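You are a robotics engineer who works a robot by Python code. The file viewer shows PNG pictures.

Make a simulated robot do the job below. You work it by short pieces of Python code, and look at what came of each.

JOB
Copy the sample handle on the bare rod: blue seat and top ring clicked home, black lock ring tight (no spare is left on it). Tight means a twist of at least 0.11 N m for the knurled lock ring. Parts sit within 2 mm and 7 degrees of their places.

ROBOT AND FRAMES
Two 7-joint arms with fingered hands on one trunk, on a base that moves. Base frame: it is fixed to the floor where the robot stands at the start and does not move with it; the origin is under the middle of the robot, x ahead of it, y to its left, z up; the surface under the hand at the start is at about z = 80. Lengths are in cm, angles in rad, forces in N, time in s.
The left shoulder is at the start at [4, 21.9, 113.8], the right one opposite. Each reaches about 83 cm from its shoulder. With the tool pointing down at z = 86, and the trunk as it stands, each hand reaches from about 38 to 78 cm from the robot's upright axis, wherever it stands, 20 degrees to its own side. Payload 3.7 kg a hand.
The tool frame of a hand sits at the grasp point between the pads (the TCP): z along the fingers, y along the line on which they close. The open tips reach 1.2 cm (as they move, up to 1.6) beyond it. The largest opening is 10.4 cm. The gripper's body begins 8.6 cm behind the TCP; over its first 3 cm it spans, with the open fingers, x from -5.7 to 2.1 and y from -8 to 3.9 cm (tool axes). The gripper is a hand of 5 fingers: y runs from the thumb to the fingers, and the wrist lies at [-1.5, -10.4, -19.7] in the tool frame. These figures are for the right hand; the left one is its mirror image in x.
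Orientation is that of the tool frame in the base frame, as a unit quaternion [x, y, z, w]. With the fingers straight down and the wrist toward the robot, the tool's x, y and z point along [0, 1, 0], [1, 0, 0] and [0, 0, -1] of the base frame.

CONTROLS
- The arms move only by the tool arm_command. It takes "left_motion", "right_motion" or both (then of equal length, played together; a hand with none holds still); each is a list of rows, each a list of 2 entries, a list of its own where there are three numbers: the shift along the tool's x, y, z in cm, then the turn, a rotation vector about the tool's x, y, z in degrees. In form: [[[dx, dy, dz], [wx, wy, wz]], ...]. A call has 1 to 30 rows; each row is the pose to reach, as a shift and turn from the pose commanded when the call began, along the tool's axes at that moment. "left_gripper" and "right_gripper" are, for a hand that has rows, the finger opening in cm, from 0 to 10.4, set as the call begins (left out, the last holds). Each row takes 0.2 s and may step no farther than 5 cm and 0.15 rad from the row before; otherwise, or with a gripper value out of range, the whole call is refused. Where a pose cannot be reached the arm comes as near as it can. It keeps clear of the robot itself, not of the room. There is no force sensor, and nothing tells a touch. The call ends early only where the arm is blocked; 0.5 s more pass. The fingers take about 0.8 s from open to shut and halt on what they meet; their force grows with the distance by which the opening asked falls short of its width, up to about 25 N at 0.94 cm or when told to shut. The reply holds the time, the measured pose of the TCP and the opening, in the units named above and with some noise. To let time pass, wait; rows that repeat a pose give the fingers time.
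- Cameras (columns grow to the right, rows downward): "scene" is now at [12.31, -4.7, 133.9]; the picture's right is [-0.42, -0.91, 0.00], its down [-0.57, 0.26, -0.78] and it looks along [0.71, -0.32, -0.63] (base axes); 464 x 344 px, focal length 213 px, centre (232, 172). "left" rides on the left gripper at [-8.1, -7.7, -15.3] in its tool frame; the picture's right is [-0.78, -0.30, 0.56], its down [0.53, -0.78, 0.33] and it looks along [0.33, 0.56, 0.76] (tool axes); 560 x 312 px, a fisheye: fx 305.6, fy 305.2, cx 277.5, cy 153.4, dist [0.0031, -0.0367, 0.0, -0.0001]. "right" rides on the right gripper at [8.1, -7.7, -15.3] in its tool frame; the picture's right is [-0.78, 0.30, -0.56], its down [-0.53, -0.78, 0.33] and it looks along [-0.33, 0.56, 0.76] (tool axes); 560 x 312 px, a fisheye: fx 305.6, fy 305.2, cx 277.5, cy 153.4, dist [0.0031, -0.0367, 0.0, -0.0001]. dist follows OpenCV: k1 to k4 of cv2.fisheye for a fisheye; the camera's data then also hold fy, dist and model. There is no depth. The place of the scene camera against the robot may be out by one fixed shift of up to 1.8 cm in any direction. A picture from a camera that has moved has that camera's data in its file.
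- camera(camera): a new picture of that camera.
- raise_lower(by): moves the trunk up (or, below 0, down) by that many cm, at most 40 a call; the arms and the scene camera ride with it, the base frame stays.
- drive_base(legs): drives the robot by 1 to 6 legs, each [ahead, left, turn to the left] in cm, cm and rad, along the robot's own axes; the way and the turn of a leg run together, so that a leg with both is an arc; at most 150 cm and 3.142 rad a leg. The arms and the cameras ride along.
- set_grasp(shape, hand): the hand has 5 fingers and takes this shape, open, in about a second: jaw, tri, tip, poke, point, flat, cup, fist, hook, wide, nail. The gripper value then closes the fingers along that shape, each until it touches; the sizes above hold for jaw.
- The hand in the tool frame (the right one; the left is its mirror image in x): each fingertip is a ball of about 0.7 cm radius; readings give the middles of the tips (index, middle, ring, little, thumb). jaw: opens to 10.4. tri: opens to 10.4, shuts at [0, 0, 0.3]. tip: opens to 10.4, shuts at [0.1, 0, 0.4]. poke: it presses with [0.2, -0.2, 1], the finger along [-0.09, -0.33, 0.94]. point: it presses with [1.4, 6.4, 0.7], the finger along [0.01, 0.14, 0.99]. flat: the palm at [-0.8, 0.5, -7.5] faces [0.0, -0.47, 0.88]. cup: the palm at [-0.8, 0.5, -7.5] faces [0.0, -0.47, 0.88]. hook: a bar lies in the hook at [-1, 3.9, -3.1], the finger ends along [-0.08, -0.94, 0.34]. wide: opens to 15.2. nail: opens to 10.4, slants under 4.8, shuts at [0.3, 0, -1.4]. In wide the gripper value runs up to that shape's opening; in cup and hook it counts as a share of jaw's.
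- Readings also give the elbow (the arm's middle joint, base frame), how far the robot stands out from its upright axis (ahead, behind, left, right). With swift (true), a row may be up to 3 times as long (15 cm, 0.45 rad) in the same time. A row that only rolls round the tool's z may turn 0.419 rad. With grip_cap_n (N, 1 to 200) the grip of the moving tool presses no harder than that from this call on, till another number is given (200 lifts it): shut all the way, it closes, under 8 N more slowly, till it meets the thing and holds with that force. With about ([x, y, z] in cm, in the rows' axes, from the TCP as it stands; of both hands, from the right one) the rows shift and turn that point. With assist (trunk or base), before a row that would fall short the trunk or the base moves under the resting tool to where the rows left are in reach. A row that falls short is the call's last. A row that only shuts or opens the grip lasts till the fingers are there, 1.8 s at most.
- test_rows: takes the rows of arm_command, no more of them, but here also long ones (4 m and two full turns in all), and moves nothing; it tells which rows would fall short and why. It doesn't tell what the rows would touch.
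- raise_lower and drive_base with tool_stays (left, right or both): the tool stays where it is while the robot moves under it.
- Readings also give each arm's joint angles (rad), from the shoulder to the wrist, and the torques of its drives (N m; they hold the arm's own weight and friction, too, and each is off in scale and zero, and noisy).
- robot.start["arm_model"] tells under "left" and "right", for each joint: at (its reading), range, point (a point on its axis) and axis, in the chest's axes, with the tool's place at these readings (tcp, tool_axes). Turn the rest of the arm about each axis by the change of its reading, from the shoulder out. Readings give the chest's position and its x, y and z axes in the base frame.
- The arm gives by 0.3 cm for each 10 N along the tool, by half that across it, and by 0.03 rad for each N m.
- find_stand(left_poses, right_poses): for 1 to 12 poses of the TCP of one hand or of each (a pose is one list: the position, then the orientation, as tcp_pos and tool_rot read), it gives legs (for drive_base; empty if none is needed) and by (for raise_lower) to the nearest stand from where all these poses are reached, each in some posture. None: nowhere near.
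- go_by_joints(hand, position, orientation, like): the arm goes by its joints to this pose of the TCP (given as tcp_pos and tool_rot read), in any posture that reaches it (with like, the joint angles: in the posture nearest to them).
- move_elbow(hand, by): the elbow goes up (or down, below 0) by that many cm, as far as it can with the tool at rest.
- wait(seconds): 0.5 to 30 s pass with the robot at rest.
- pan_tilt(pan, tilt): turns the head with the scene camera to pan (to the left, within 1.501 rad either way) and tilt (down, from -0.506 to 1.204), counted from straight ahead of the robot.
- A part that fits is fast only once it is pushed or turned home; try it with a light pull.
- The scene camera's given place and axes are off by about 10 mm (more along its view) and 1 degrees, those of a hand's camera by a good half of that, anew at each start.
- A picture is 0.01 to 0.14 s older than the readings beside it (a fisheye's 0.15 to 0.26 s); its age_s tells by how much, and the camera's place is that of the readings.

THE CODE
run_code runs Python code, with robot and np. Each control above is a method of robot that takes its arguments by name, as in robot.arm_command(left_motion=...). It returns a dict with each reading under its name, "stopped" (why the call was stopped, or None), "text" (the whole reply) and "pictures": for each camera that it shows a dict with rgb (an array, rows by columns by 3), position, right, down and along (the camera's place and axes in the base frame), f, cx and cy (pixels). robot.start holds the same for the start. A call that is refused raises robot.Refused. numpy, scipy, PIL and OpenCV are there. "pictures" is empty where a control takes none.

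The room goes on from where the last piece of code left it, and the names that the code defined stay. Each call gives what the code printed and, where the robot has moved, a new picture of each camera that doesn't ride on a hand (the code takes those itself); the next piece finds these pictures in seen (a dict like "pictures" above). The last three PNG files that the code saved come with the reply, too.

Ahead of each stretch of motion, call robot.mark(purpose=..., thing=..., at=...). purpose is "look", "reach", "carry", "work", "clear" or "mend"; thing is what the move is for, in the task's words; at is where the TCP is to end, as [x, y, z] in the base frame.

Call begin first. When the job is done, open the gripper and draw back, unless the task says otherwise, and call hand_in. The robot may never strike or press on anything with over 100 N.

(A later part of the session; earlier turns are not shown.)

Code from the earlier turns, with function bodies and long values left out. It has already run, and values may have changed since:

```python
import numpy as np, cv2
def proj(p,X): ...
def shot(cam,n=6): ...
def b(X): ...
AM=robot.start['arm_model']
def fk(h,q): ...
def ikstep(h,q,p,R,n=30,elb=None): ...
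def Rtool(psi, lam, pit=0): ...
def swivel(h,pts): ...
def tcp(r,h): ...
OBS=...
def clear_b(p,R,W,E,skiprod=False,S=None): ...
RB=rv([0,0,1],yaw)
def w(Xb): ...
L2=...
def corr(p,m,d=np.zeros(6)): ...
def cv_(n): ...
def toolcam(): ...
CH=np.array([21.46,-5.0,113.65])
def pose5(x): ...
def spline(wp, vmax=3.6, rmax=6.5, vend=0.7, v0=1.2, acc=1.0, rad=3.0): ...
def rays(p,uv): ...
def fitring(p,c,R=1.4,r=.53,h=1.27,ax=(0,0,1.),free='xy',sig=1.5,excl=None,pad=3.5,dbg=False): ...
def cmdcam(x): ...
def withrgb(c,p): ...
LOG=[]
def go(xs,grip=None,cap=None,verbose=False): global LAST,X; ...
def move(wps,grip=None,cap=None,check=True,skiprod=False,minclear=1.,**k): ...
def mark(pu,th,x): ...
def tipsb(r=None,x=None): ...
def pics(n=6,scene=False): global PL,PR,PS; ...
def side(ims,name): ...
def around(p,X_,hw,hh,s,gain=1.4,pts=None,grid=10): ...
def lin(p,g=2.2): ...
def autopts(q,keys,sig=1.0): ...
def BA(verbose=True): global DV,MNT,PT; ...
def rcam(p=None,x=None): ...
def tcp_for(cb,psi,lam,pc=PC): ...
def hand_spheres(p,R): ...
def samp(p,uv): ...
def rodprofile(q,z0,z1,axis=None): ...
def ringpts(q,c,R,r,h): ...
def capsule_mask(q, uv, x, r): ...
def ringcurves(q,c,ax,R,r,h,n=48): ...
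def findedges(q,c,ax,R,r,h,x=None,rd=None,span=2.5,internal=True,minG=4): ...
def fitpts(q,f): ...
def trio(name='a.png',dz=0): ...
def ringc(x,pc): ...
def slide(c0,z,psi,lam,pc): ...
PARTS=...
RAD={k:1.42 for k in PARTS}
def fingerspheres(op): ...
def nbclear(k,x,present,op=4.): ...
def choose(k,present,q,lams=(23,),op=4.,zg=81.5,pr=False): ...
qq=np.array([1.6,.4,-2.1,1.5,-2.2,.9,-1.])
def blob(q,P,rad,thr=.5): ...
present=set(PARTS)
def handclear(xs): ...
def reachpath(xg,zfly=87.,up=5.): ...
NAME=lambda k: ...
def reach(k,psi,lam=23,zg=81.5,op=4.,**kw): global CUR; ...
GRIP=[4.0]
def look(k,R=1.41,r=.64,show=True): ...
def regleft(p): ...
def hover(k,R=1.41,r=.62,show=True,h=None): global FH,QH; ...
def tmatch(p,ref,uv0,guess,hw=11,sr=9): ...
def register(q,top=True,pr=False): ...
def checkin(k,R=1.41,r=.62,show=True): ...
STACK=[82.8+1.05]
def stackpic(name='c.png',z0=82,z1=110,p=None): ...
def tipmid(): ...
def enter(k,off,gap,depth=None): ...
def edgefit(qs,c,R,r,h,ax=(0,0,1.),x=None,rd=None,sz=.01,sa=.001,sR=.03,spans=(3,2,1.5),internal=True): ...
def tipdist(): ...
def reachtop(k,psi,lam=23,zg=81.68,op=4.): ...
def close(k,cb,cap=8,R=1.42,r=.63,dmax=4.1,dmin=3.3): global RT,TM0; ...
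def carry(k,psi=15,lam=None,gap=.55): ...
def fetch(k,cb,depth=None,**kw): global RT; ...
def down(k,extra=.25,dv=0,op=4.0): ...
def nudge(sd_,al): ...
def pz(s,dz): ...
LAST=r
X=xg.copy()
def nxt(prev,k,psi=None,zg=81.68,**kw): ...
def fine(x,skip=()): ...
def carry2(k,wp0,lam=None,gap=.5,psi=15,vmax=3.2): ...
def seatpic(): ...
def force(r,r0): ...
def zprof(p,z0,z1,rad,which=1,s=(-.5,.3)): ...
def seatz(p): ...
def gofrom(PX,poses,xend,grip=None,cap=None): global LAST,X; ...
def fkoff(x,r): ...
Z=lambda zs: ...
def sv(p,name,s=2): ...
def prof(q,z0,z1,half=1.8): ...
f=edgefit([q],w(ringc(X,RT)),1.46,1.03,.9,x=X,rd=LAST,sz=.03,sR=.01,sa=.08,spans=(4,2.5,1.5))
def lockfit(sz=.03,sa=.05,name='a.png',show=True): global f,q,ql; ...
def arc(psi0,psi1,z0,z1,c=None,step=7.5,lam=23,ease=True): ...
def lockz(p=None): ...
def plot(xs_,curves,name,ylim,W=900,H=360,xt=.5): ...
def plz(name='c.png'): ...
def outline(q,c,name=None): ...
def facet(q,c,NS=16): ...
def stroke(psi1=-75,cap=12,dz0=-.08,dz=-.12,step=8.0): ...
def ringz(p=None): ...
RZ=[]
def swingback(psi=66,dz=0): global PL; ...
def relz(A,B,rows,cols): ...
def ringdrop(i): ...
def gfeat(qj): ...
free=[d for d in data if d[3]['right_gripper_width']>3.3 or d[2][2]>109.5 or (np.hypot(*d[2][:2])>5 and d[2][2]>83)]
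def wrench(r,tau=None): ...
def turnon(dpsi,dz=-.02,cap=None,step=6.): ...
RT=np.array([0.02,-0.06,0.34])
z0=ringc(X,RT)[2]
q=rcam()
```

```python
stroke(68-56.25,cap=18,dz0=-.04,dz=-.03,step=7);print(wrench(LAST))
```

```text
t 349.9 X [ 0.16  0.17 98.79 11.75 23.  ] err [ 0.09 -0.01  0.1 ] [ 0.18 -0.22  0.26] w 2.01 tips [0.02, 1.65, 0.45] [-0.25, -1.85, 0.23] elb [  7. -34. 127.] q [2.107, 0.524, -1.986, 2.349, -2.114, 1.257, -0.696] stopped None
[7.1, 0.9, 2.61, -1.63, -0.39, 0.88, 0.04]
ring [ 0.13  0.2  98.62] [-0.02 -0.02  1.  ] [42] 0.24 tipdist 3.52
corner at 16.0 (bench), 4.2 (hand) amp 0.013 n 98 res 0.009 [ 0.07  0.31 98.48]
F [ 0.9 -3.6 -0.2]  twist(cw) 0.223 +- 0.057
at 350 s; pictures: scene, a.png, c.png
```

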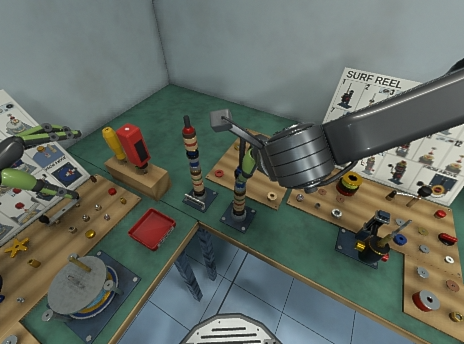

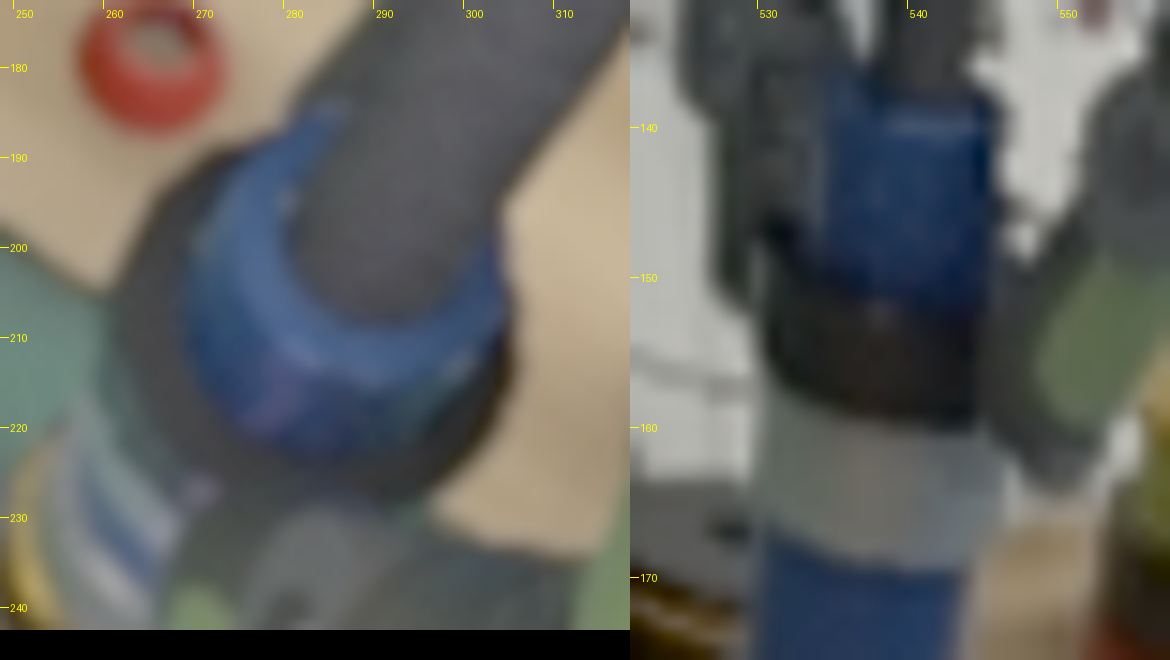

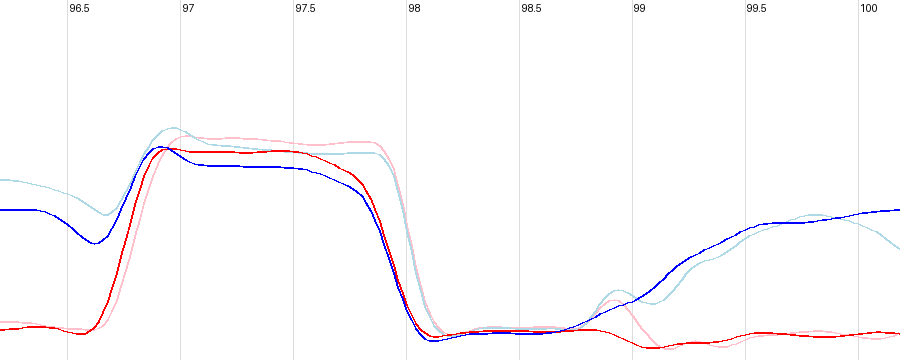

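```python
Wt=[LAST];turnon(11.25,dz=-.01,step=4);Wt.append(LAST)
```

```text
t 351.1 X [ 0.13  0.16 98.78  0.5  23.  ] err [ 0.07 -0.18  0.17] [-0.1  -0.16  0.33] w 2.08 tips [0.25, 1.72, 0.37] [-0.25, -1.85, 0.23] elb [  6. -31. 128.] q [2.114, 0.419, -1.969, 2.325, -2.028, 1.4, -0.497] stopped None
[8.01, 0.94, 2.94, -2.06, -0.75, 0.42, 0.16] F [ 0.4 -0.2 -0.3]  twist(cw) 0.207 +- 0.058
ring [ 0.07  0.27 98.65] [-0.    0.01  1.  ] [42] 0.2 tipdist 3.61
corner at 11.5 (bench), 11.0 (hand) amp 0.007 n 104 res 0.020 [ 0.07  0.31 98.47]
at 351 s; pictures: scene, a.png, c.png
```

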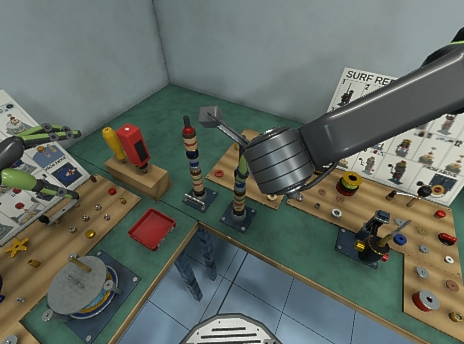

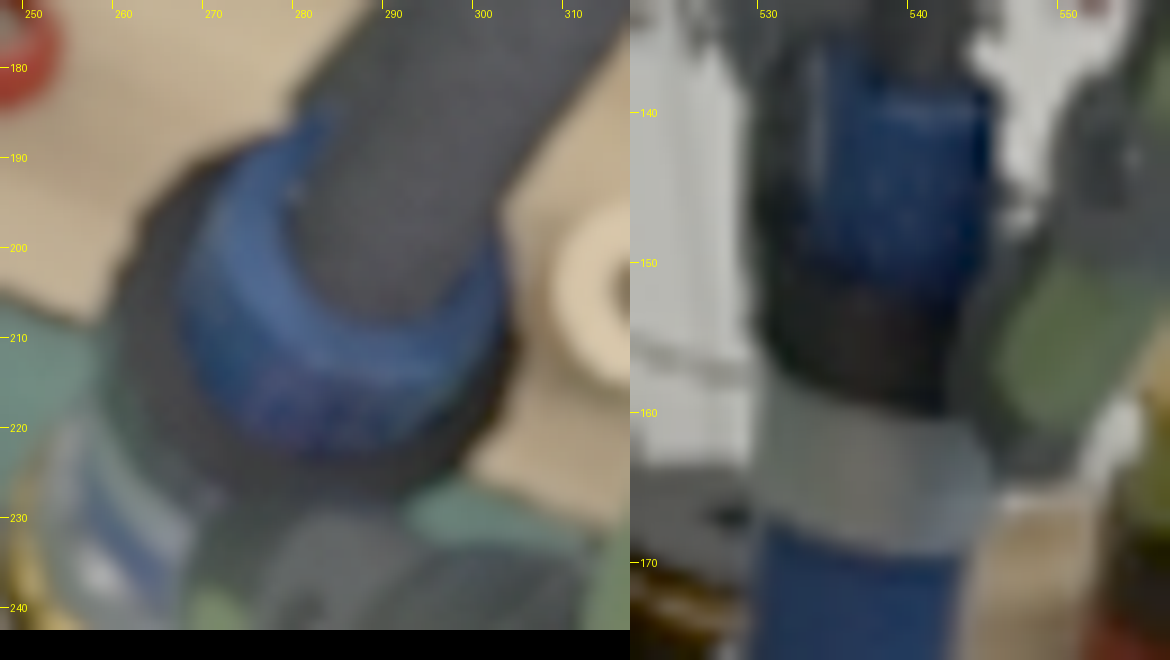

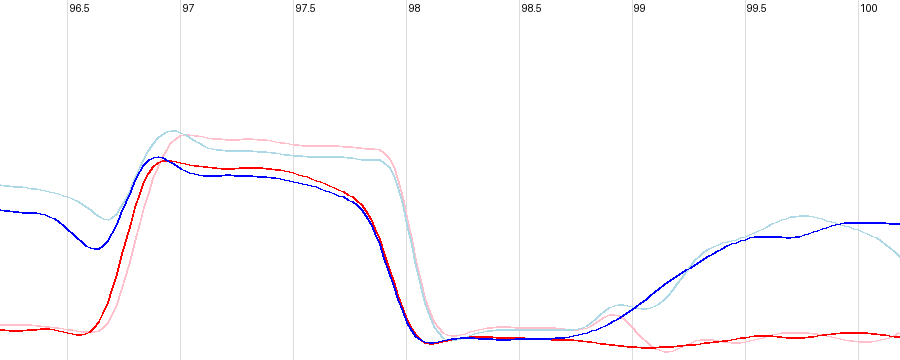

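```python
rs=[LAST]
for i in range(3):
    r=robot.wait(seconds=.5);rs.append(r);print(r['clock'],r['right_joint torques'],wrench(r),r['right_fingertips'][0],r['right_fingertips'][4])
LAST=r;TW=np.mean([r['right_joint torques'] for r in rs],0);print(TW,wrench(r,TW))
print('free-air mean twist reading',np.mean([float(wrench(d[3]).split()[-3]) for d in free]))
lockfit(sz=.15);print(facet(q,f['c']))
```

```text
351.6 [8.19, 0.1, 3.78, -2.67, -1.49, 0.06, 0.17] F [ 1.   3.3 -0.2]  twist(cw) 0.051 +- 0.057 [0.6, 1.66, 0.4] [-0.09, -1.87, 0.2]
352.1 [7.44, 1.19, 3.16, -2.03, -0.86, 0.13, 0.19] F [ 0.1  1.1 -1. ]  twist(cw) 0.203 +- 0.058 [0.13, 1.72, 0.48] [-0.16, -1.85, 0.17]
352.6 [7.56, 0.69, 3.43, -2.21, -0.85, 0.19, 0.21] F [ 0.   1.2 -0.6]  twist(cw) 0.239 +- 0.058 [0.13, 1.72, 0.48] [-0.16, -1.85, 0.17]
[ 7.8   0.73  3.33 -2.24 -0.99  0.2   0.18] F [ 0.4  1.3 -0.5]  twist(cw) 0.176 +- 0.058
free-air mean twist reading 0.00024999999999999995
ring [ 0.08  0.36 98.68] [-0.01  0.01  1.  ] [34] 0.22 tipdist 3.60
corner at 10.9 (bench), 10.4 (hand) amp 0.006 n 103 res 0.016
at 353 s; pictures: scene, a.png
```

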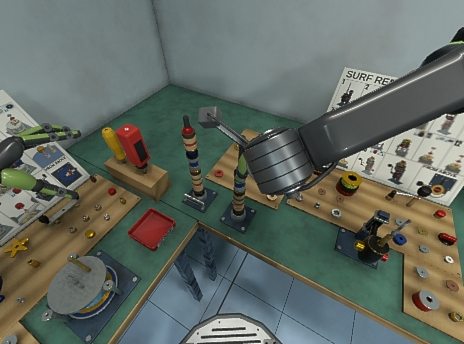

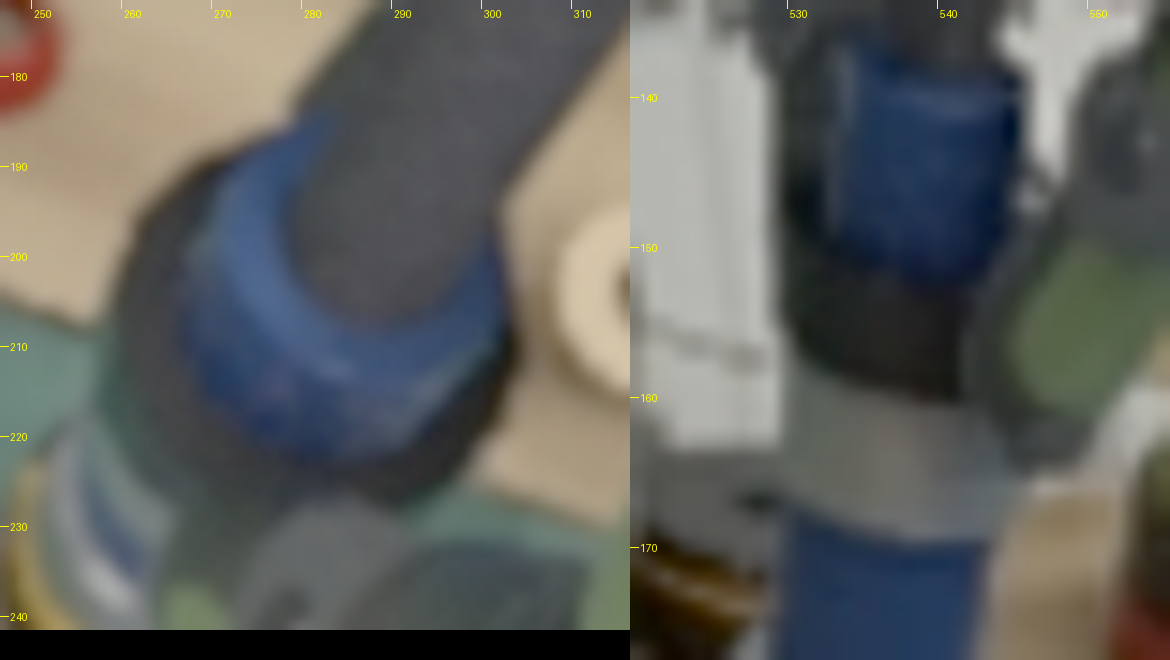

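```python
mark('clear','black lock ring',X);go([X],grip=4.0,cap=8);GRIP[0]=4.0;print(wrench(LAST))
lockfit(sz=.15);print(facet(q,f['c']));PL=shot('left',10);print(seatz(PL));stackpic('b.png',90,103)
OBS['stack2']=((.1,.28,94),(.1,.28,99.3),1.4)
q0=np.array(LAST['right_joint angles']);print(np.degrees(swivel('right',fk('right',q0)[2])))
print(choose('gold1',present,qq,zg=81.72)[:8]);print(RAD)
```

```text
t 353.9 X [ 0.13  0.16 98.78  0.5  23.  ] err [ 0.05  0.04 -0.01] [ 0.13 -0.39  0.12] w 3.78 tips [0.06, 2.71, 0.4] [-0.07, -2.77, 0.31] elb [  6. -30. 128.] q [2.112, 0.412, -1.969, 2.321, -2.026, 1.403, -0.492] stopped None
F [-0.   0.1  0.4]  twist(cw) 0.029 +- 0.058
ring [ 0.05  0.3  98.7 ] [-0.01  0.02  1.  ] [67] 0.26 tipdist 5.48
corner at 11.7 (bench), 11.2 (hand) amp 0.007 n 103 res 0.017
[(89.89, 89.69), (91.94, 91.79), (94.9, 94.86)]
119.12497553813544
[(np.float64(7.68), 15, 23, (2.74, 'green2'), (6.9, 'shaft'), 0.5), (np.float64(7.65), 10, 23, (3.01, 'green2'), (7.1, 'shaft'), 0.5), (np.float64(7.62), 5, 23, (3.34, 'green2'), (7.0, 'stack2'), 0.5), (np.float64(7.62), 25, 23, (2.42, 'green2'), (6.5, 'shaft'), 0.51), (np.float64(7.58), 0, 23, (3.72, 'green2'), (6.2, 'stack2'), 0.5), (np.float64(7.56), 20, 23, (2.54, 'green2'), (6.7, 'shaft'), 0.5), (np.float64(7.54), -5, 23, (4.14, 'green2'), (5.4, 'stack2'), 0.5), (np.float64(7.53), 30, 23, (2.38, 'green2'), (6.3, 'shaft'), 0.51)]
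{'brown1': 1.42, 'brown2': 1.42, 'brown3': 1.42, 'brown4': 1.42, 'cork1': 1.42, 'cork2': 1.42, 'cork3': 1.42, 'cork4': 1.42, 'cork5': 1.42, 'cork6': 1.42, 'red1': 1.42, 'red2': 1.42, 'green1': 1.42, 'green2': 1.42, 'gold1': 1.42, 'gold2': 1.42, 'seat': 1.25, 'hood': 1.25, 'lock': 1.42, 'top': 1.12}
at 354 s; pictures: scene, a.png, b.png
```

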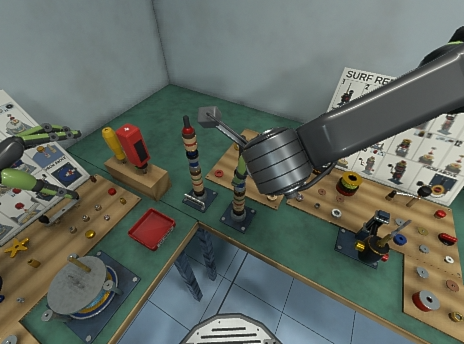

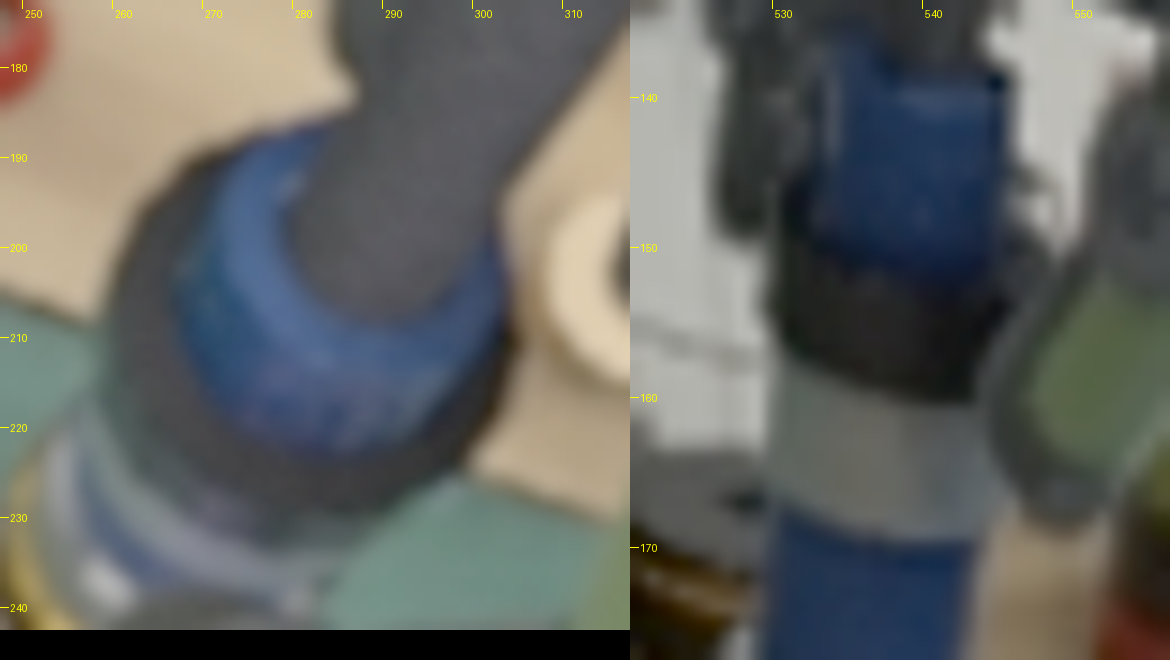

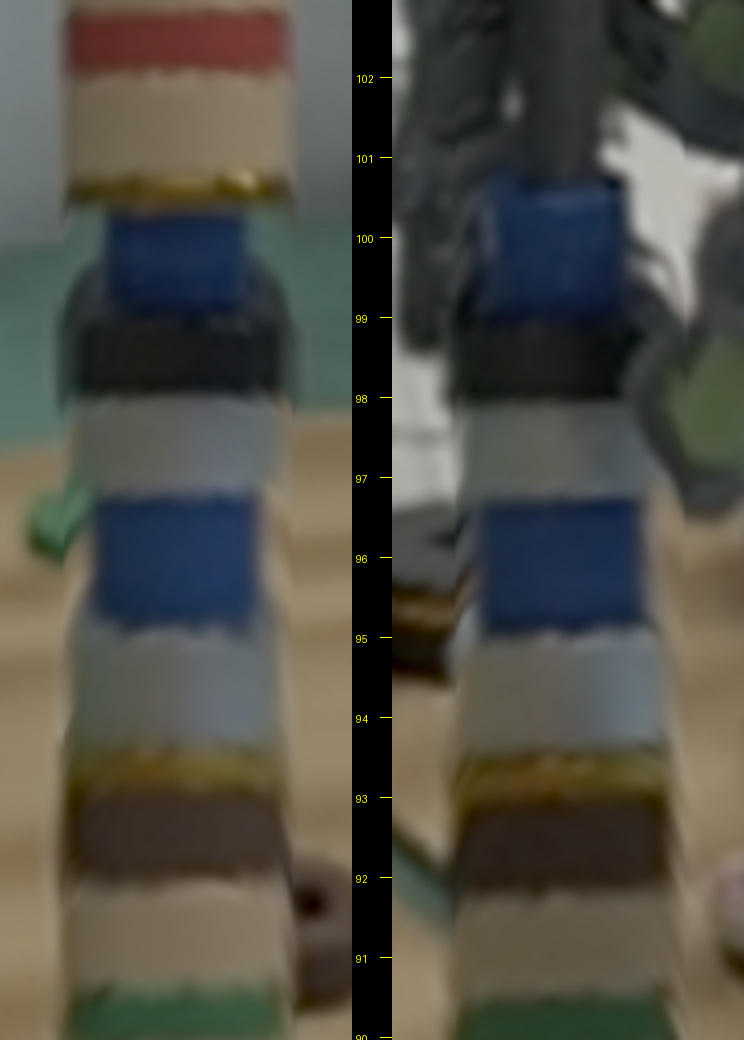

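```python
k='gold1';reach(k,15,zg=81.72,op=4.0)
cb,sd_,al=look(k,R=1.42,r=.6)
around(rcam(),w(cb),35,35,12,1.7).save('b.png')
```

```text
nb (2.74, 'green2') [[0.2, -4.3, 99.8, 0.5, 23.0], [7.8, -4.7, 96.0, 6.4, 23.0], [18.6, 3.6, 91.5, 8.2, 23.0], [24.4, 13.4, 87.1, 15.0, 23.0], [24.4, 13.4, 82.1, 15.0, 23.0]]
rows 16 clear (2.4, 'rod', array([ 0., -1., 99.,  0., 23.]))
t 358.1 X [24.42 13.43 82.09 15.   23.  ] err [-0.01  0.04  0.16] [-0.28 -0.23  0.3 ] w 3.79 tips [0.06, 2.71, 0.4] [-0.07, -2.77, 0.31] elb [  8. -23. 113.] q [1.58, 0.222, -2.143, 1.049, -2.004, 0.55, -1.438] stopped None
seen [24.22 13.49 81.97] map [24.31 13.45 81.97] left of pinch 0.06 along -0.07 R r h 1.41 0.55 0.34 [83] 0.23
at 358 s; pictures: scene, a.png, b.png
```

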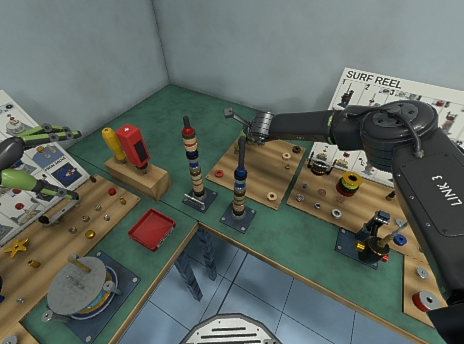

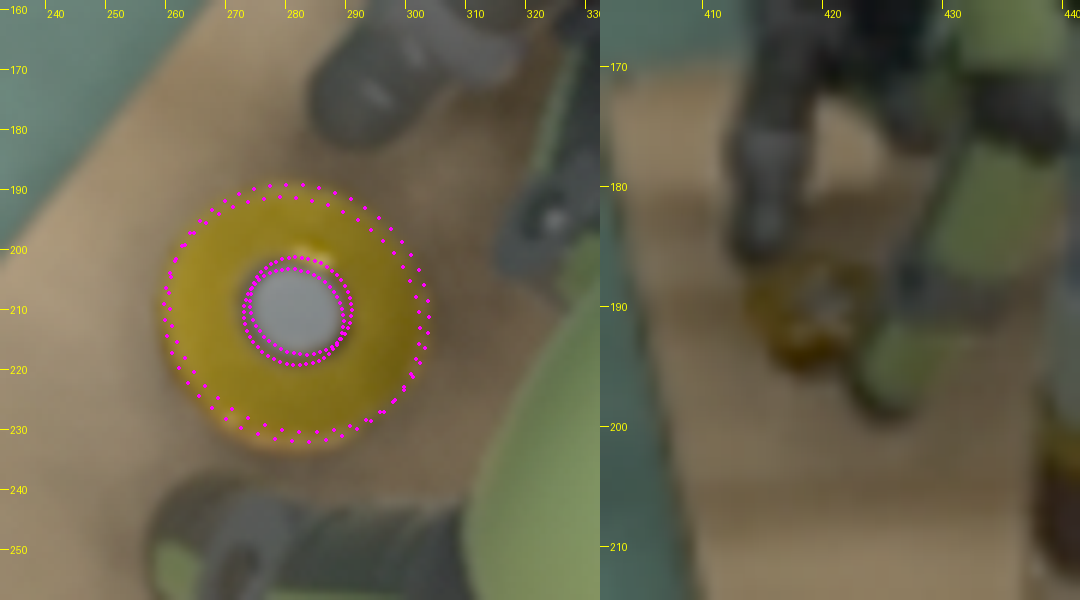

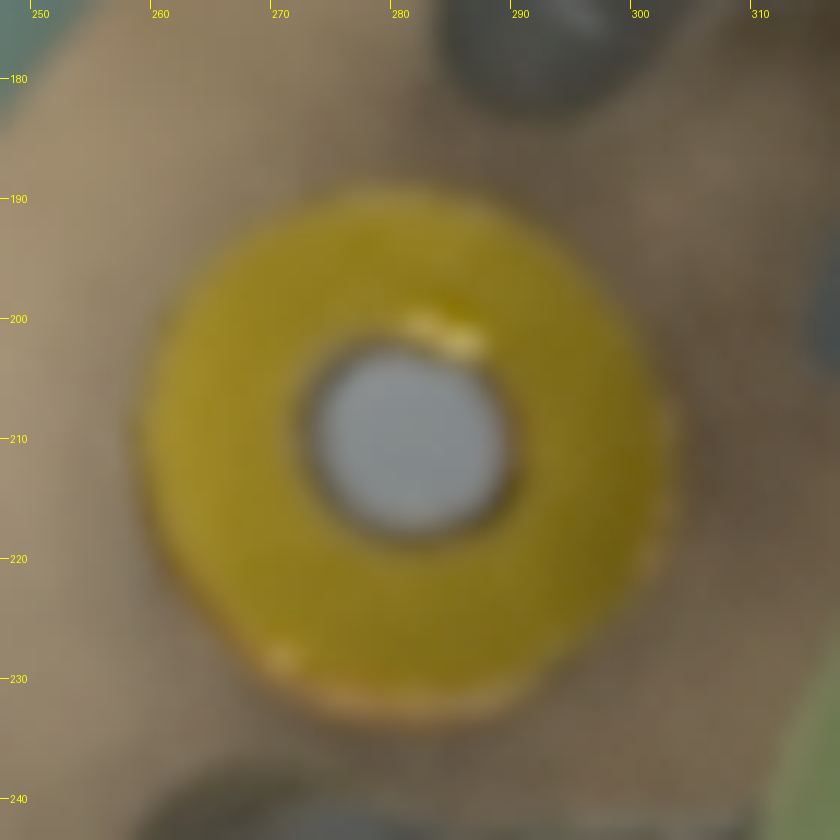

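```python
PL=shot('left',12);ql=corr(PL,MNT['left'],DV['L2']);uv,sc=tmatch(ql,L2,(447.9,76),proj(ql,PT['samtop'])+[0,5],9,5);dd=uv-np.array([447.9,76]);ql=dict(cv_('L2'),rgb=ql['rgb']);ql['cx']+=dd[0];ql['cy']+=dd[1]
q=rcam();err=b(tcp(LAST,'right')[0])-X[:3]
o=b(q['position']);d=cb-o;d/=d[2]
pts=[];
for z in (81.2,81.6,82.0,82.4):
    P=o+d*(z-o[2])+np.array([0,0,.1]);pts.append(proj(ql,w(P)));print(z,P,pts[-1])
side([around(ql,w(cb),14,14,28,1.8,np.array(pts)),around(ql,w(cb),14,14,28,1.8)],'a.png')
print([ (np.round(x,2).tolist(),r['clock'],r['right_fingertips'][0],r['right_fingertips'][4],np.round(b(np.array(r['right_tcp_pos']))-x[:3],2).tolist()) for x,r in LOG if abs(x[0]-24.5)<1 and abs(x[1]+5.5)<1])
```

```text
81.2 [24.57 13.5  81.3 ] [420.85 190.94]
81.6 [24.39 13.49 81.7 ] [421.03 189.66]
82.0 [24.21 13.49 82.1 ] [421.21 188.36]
82.4 [24.02 13.48 82.5 ] [421.39 187.05]
[([24.28, -5.34, 84.17, -55.0, 20.0], 167.5, [-0.02, 2.63, 0.49], [-0.01, -2.72, 0.32], [0.17, 0.05, 0.03]), ([24.41, -5.7, 82.09, -55.0, 20.0], 168.9, [-0.02, 2.63, 0.49], [-0.01, -2.72, 0.32], [0.03, 0.15, 0.13]), ([24.41, -5.7, 82.09, -55.0, 20.0], 170.6, [-0.02, 1.75, 0.53], [0.09, -2.0, 0.32], [0.04, 0.13, 0.12])]
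at 358 s; pictures: a.png
```

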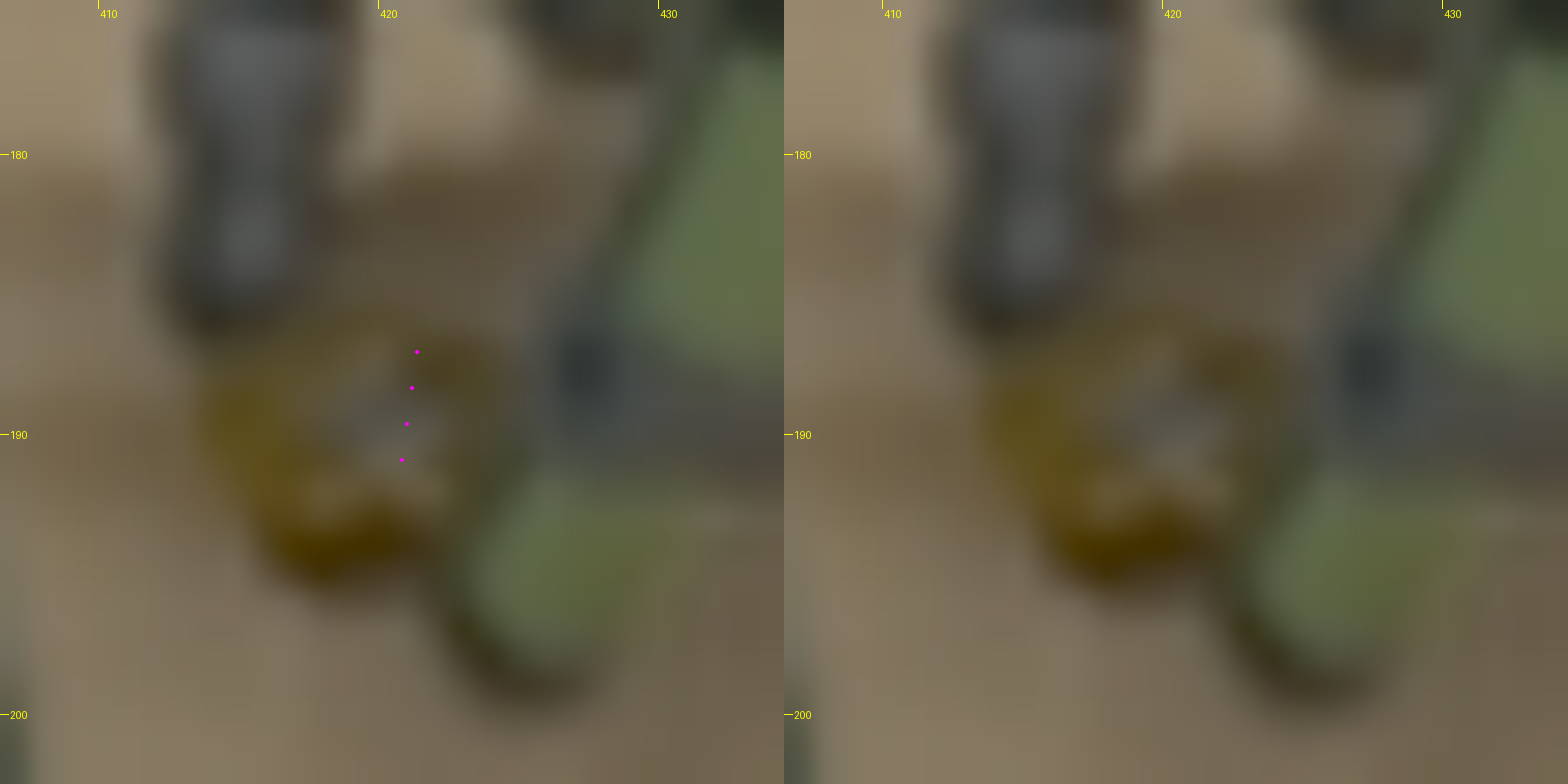

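```python
cb=np.array([24.39,13.49,81.62]);xg=X+[.06,.0,-.15,0,0]
go([xg,xg,xg],grip=0,cap=6);GRIP[0]=0;print('tipdist %.2f'%tipdist());TM0=tipmid()
pics(5);q=rcam();q['isright']=True
f=edgefit([q],w(cb),1.44,.58,.3,x=X,rd=LAST,sR=.02,sa=.03,spans=(4,2.5,1.5));print(b(f['c']),RB.T@f['ax'],f['R'],f['r'],f['h'],f['n'],f['med'])
RT=Rtool(X[3],X[4]).T@(b(f['c'])-X[:3]);print(RT)
side([around(q,f['c'],45,45,7,1.9,fitpts(q,f)),around(corr(PL,MNT['left'],DV['L2']),f['c'],15,15,20,1.6)],'a.png')
```

```text
t 359.2 X [24.48 13.43 81.94 15.   23.  ] err [ 0.03 -0.02  0.2 ] [-0.28 -0.23  0.3 ] w 1.96 tips [0.06, 1.68, 0.35] [-0.03, -2.05, 0.38] elb [  8. -23. 113.] q [1.578, 0.222, -2.143, 1.047, -2.005, 0.548, -1.436] stopped None
tipdist 3.73
[24.42 13.46 81.62] [ 0.01 -0.01  1.  ] 1.4331928508512641 0.5493876045550773 0.2978273564514338 [73] 0.2292928152373348
[-0.08 -0.05  0.31]
at 359 s; pictures: scene, a.png
```

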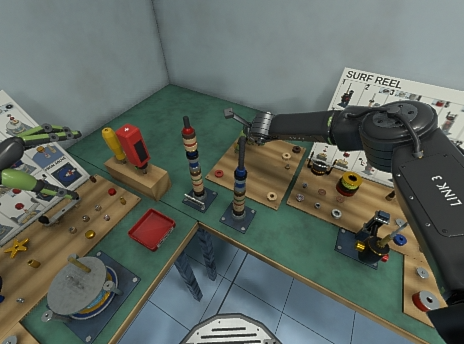

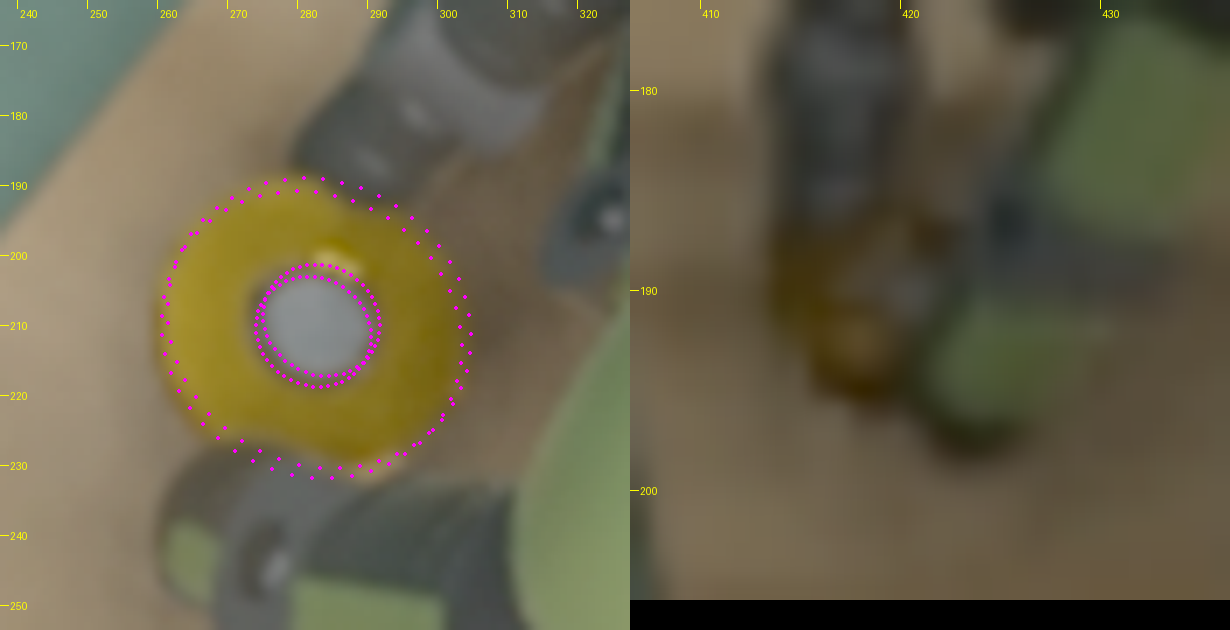

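```python
present.discard('gold1')
carry2('gold1',[X+[0,0,1.5,0,0],X+[-1,-.5,9,0,0]],gap=.55,vmax=3.0);print('tipdist %.2f'%tipdist());RT=RT+np.array([0,tipmid()[1]-TM0[1],0]);off,gap=hover('gold1',R=1.43,r=.58,h=.3)
```

```text
[10.6, 10.6, 10.9, 10.2, 9.0, 7.9, 7.3, 7.3, 7.5, 7.5, 6.7, 5.6, 5.1, 4.1, 2.9, 2.4, 2.6, 2.1, 1.7]
rows 19 clear (8.0, 'shaft', array([24., 13., 83., 15., 23.]))
t 364.1 X [  0.11   0.23 110.    15.    23.  ] err [ 0.01 -0.02  0.16] [-0.28 -0.23  0.3 ] w 1.97 tips [-0.01, 1.73, 0.49] [-0.02, -2.01, 0.24] elb [  3. -38. 133.] q [2.375, 0.588, -1.871, 2.225, -1.698, 1.199, -1.03] stopped None
tipdist 3.75
reg 7 [ 0.01 -0.09 -0.05] [-0.31 -0.01  0.41] res 0.15 sc 0.99
ring top [  0.01   0.18 109.79] tilt [ 0.   -0.03] gap 0.66 corr [0.07 0.04] rodlat [-0.22  0.48 -0.21] R r h 1.43 0.60 0.29 [71, 8] 0.23 dzL 0.03
at 364 s; pictures: scene, a.png
```

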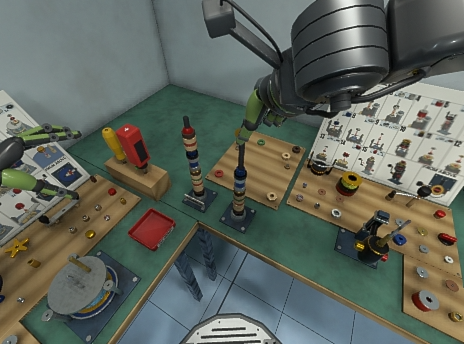

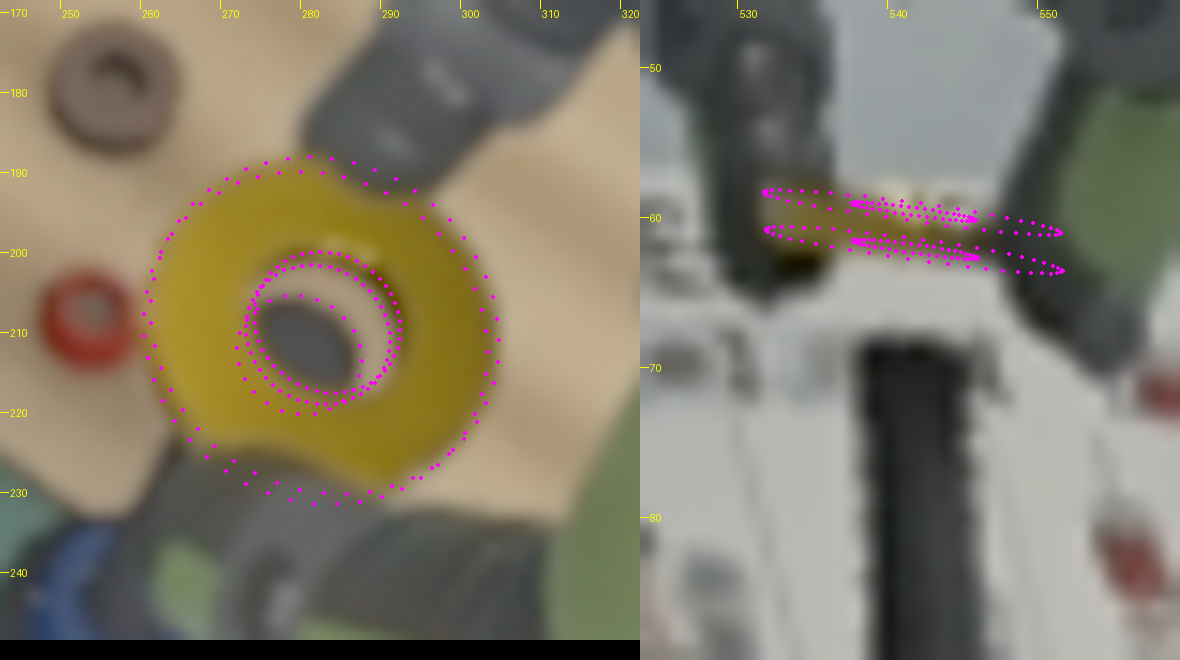

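```python
enter('gold1',off,gap,depth=.55);f=checkin('gold1',R=1.43,r=.6);print('tipdist %.2f'%tipdist())
```

```text
t 365.2 X [  0.18   0.27 108.79  15.    23.  ] err [ 0.06 -0.05  0.04] [-0.28 -0.23  0.3 ] w 2.01 tips [0.07, 1.69, 0.4] [-0.02, -2.01, 0.24] elb [  3. -38. 133.] q [2.37, 0.581, -1.902, 2.241, -1.73, 1.178, -1.002] stopped None
reg 7 [ 0.11 -0.02  0.05] [-0.35 -0.03  0.34] res 0.53 sc 0.97
ring top [  0.23   0.29 108.52] tilt [-0.02 -0.01] [69] 0.31
tipdist 3.70
at 365 s; pictures: scene, b.png
```

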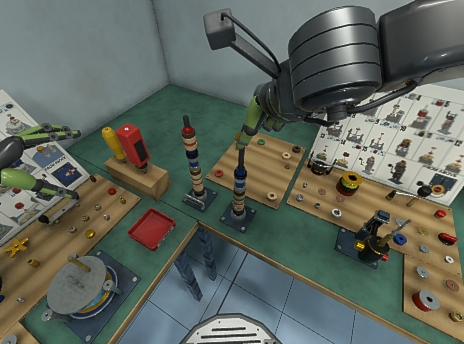

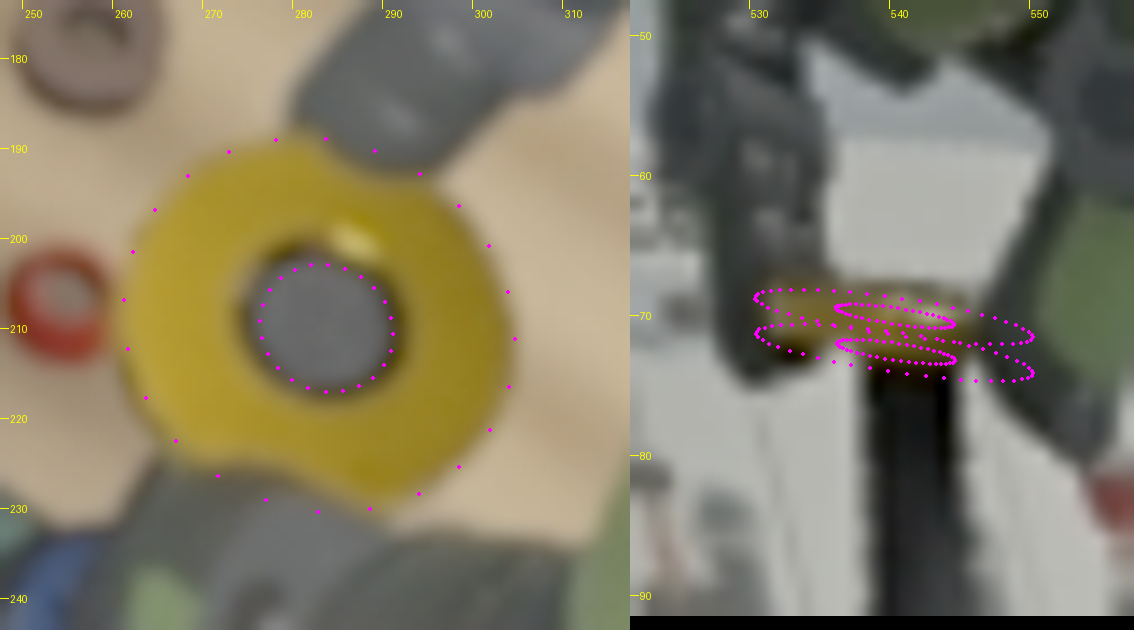

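```python
xt=np.r_[.14,.30,101.05,15,23];mark('carry','gold washer down onto the seat',xt)
move([xt],skiprod=True,vmax=2.4,v0=.6,acc=.6,vend=.45)
mark('clear','gold washer',X);go([X],grip=4.0);GRIP[0]=4.0;STACK[0]=100.69
OBS['stack2']=((.1,.28,94),(.1,.28,99.6),1.45)
pics(5);stackpic('b.png',95,107)
q0=np.array(LAST['right_joint angles']);print(np.degrees(swivel('right',fk('right',q0)[2])))
for kk in('cork1','cork5'): print(kk,[(float(o[0]),)+o[1:] for o in choose(kk,present,qq,lams=(23,14),zg=81.68)[:8]])
```

```text
rows 7 clear (4.0, 'stack2', array([  0.,   0., 101.,  15.,  23.]))
t 367.0 X [  0.14   0.3  101.05  15.    23.  ] err [-0.1   0.03  0.22] [-0.16 -0.25  0.2 ] w 2.0 tips [0.07, 1.69, 0.4] [-0.02, -2.01, 0.24] elb [  6. -35. 130.] q [2.213, 0.536, -2.014, 2.334, -2.026, 1.159, -0.785] stopped None
t 368.3 X [  0.14   0.3  101.05  15.    23.  ] err [-0.12  0.04  0.24] [-0.32 -0.34  0.28] w 3.92 tips [0.06, 2.89, 0.48] [-0.03, -2.78, 0.31] elb [  6. -35. 130.] q [2.213, 0.536, -2.014, 2.334, -2.026, 1.159, -0.785] stopped None
119.7331760732982
cork1 [(7.33, 60, 23, (5.69, 'top'), (3.5, 'shaft'), 0.31), (7.02, 65, 14, (5.3, 'top'), (3.9, 'shaft'), 0.34), (7.0, 60, 14, (5.53, 'top'), (3.4, 'shaft'), 0.34), (6.97, 70, 14, (5.1, 'top'), (4.4, 'shaft'), 0.18), (6.88, 55, 23, (5.96, 'top'), (2.8, 'shaft'), 0.34), (6.71, 55, 14, (5.78, 'top'), (3.0, 'shaft'), 0.33), (6.65, 30, 14, (7.09, 'top'), (2.6, 'shaft'), 0.28), (6.58, 50, 14, (6.06, 'top'), (2.7, 'shaft'), 0.32)]
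cork5 [(5.74, 5, 14, (0.83, 'brown4'), (1.2, 'bailL'), 0.46), (5.63, 10, 14, (1.04, 'brown4'), (1.0, 'bailL'), 0.46), (5.56, 0, 14, (0.63, 'brown4'), (1.0, 'bailL'), 0.46), (5.53, -55, 23, (1.39, 'brown4'), (1.2, 'bailL'), 0.49), (5.51, 15, 14, (1.27, 'brown4'), (0.8, 'bailL'), 0.46), (5.43, 20, 14, (1.48, 'brown4'), (0.7, 'bailL'), 0.46), (5.4, -55, 14, (1.35, 'brown4'), (1.4, 'bailL'), 0.51), (5.32, 25, 14, (1.42, 'brown4'), (0.6, 'bailL'), 0.46)]
at 368 s; pictures: scene, b.png
```

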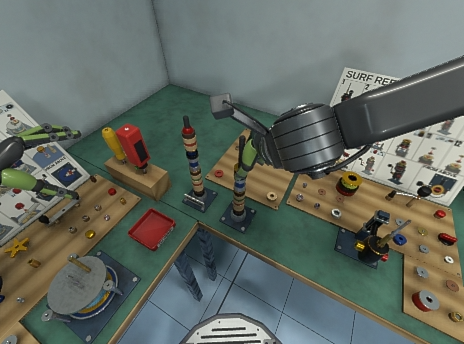

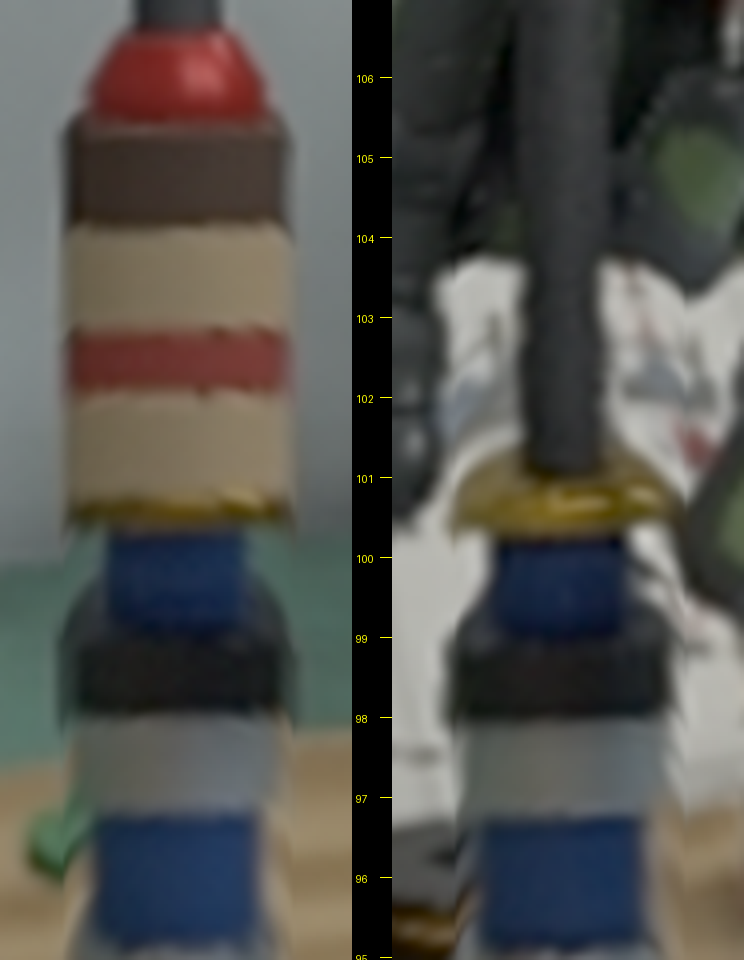

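```python
def simpath(xs,q0=None):
    qq_=np.array(LAST['right_joint angles']) if q0 is None else q0.copy();em=0;q6=[];cl=[];rg=np.array(AM['right']['range']);mm=9;dq=0
    for x in xs:
        p,R=pose5(x);qn,e=ikstep('right',qq_,p-CH,R);dq=max(dq,np.abs(qn-qq_).max());qq_=qn;em=max(em,e);q6.append(qq_[5]);pts=fk('right',qq_)[2]+CH
        cl.append(clear_b(np.array(x[:3]),Rtool(x[3],x[4]),b(pts[5]),b(pts[3]),False,b(pts[1])));mm=min(mm,np.minimum(qq_-rg[:,0],rg[:,1]-qq_).min())
    return 'ikerr %.3f minq6 %.2f margin %.2f maxdq %.2f'%(em,min(q6),mm,dq),np.round(qq_,2),min(cl[2:])
for psi in(60,55,50):
    xg=tcp_for([*PARTS['cork1'][:2],81.68],psi,23);wp=reachpath(xg);xs=spline([X]+wp,rad=[3,5,5,3],vend=.45,v0=.9)
    print(psi,np.round(wp,1).tolist(),simpath(xs),fine(xg))
```

```text
60 [[1.3, -4.0, 102.0, 15.0, 23.0], [4.0, -4.4, 97.6, 30.6, 23.0], [7.2, -4.6, 92.3, 46.9, 23.0], [10.2, -5.6, 87.1, 60.0, 23.0], [10.2, -5.6, 82.1, 60.0, 23.0]] ('ikerr 0.000 minq6 0.16 margin 0.03 maxdq 0.45', array([ 1.81,  0.82, -2.4 ,  1.82, -1.35,  0.16, -2.77]), (np.float64(4.2), 'shaft')) (6.3, 'post')
55 [[1.3, -4.0, 102.0, 15.0, 23.0], [3.8, -4.2, 97.6, 28.2, 23.0], [6.5, -4.8, 92.3, 42.8, 23.0], [10.2, -5.6, 87.1, 55.0, 23.0], [10.2, -5.6, 82.1, 55.0, 23.0]] ('ikerr 0.001 minq6 0.14 margin 0.03 maxdq 0.18', array([ 1.83,  0.82, -2.42,  1.87, -1.97,  0.16, -2.08]), (np.float64(3.6), 'shaft')) (5.9, 'post')
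50 [[1.3, -4.0, 102.0, 15.0, 23.0], [3.6, -4.4, 97.6, 26.5, 23.0], [6.9, -4.6, 92.3, 38.7, 23.0], [10.2, -5.6, 87.1, 50.0, 23.0], [10.2, -5.6, 82.1, 50.0, 23.0]] ('ikerr 0.000 minq6 0.24 margin 0.10 maxdq 0.14', array([ 1.79,  0.85, -2.37,  1.91, -2.29,  0.25, -1.73]), (np.float64(2.8), 'shaft')) (5.7, 'post')
at 368 s; pictures: none, as the robot has not moved
```

```python
k='cork1';reach(k,50,zg=81.68,op=4.0)
cb,sd_,al=look(k,R=1.42,r=.63)
```

```text
nb (6.21, 'top') [[1.3, -4.0, 102.0, 15.0, 23.0], [3.6, -4.4, 97.6, 26.5, 23.0], [6.9, -4.6, 92.3, 38.7, 23.0], [10.2, -5.6, 87.1, 50.0, 23.0], [10.2, -5.6, 82.1, 50.0, 23.0]]
rows 13 clear (2.4, 'rod', array([  0.,  -1., 101.,  15.,  23.]))
t 371.5 X [10.22 -5.63 82.05 50.   23.  ] err [ 0.21 -0.06  0.17] [-0.1  -0.44 -0.04] w 3.89 tips [0.06, 2.89, 0.48] [-0.03, -2.78, 0.31] elb [  8. -45. 114.] q [1.656, 0.932, -2.164, 1.922, -2.136, 0.36, -1.979] stopped None
seen [ 9.92 -5.67 82.02] map [10.12 -5.67 82.02] left of pinch 0.15 along -0.13 R r h 1.42 0.63 1.27 [109] 0.19
at 371 s; pictures: scene, a.png
```

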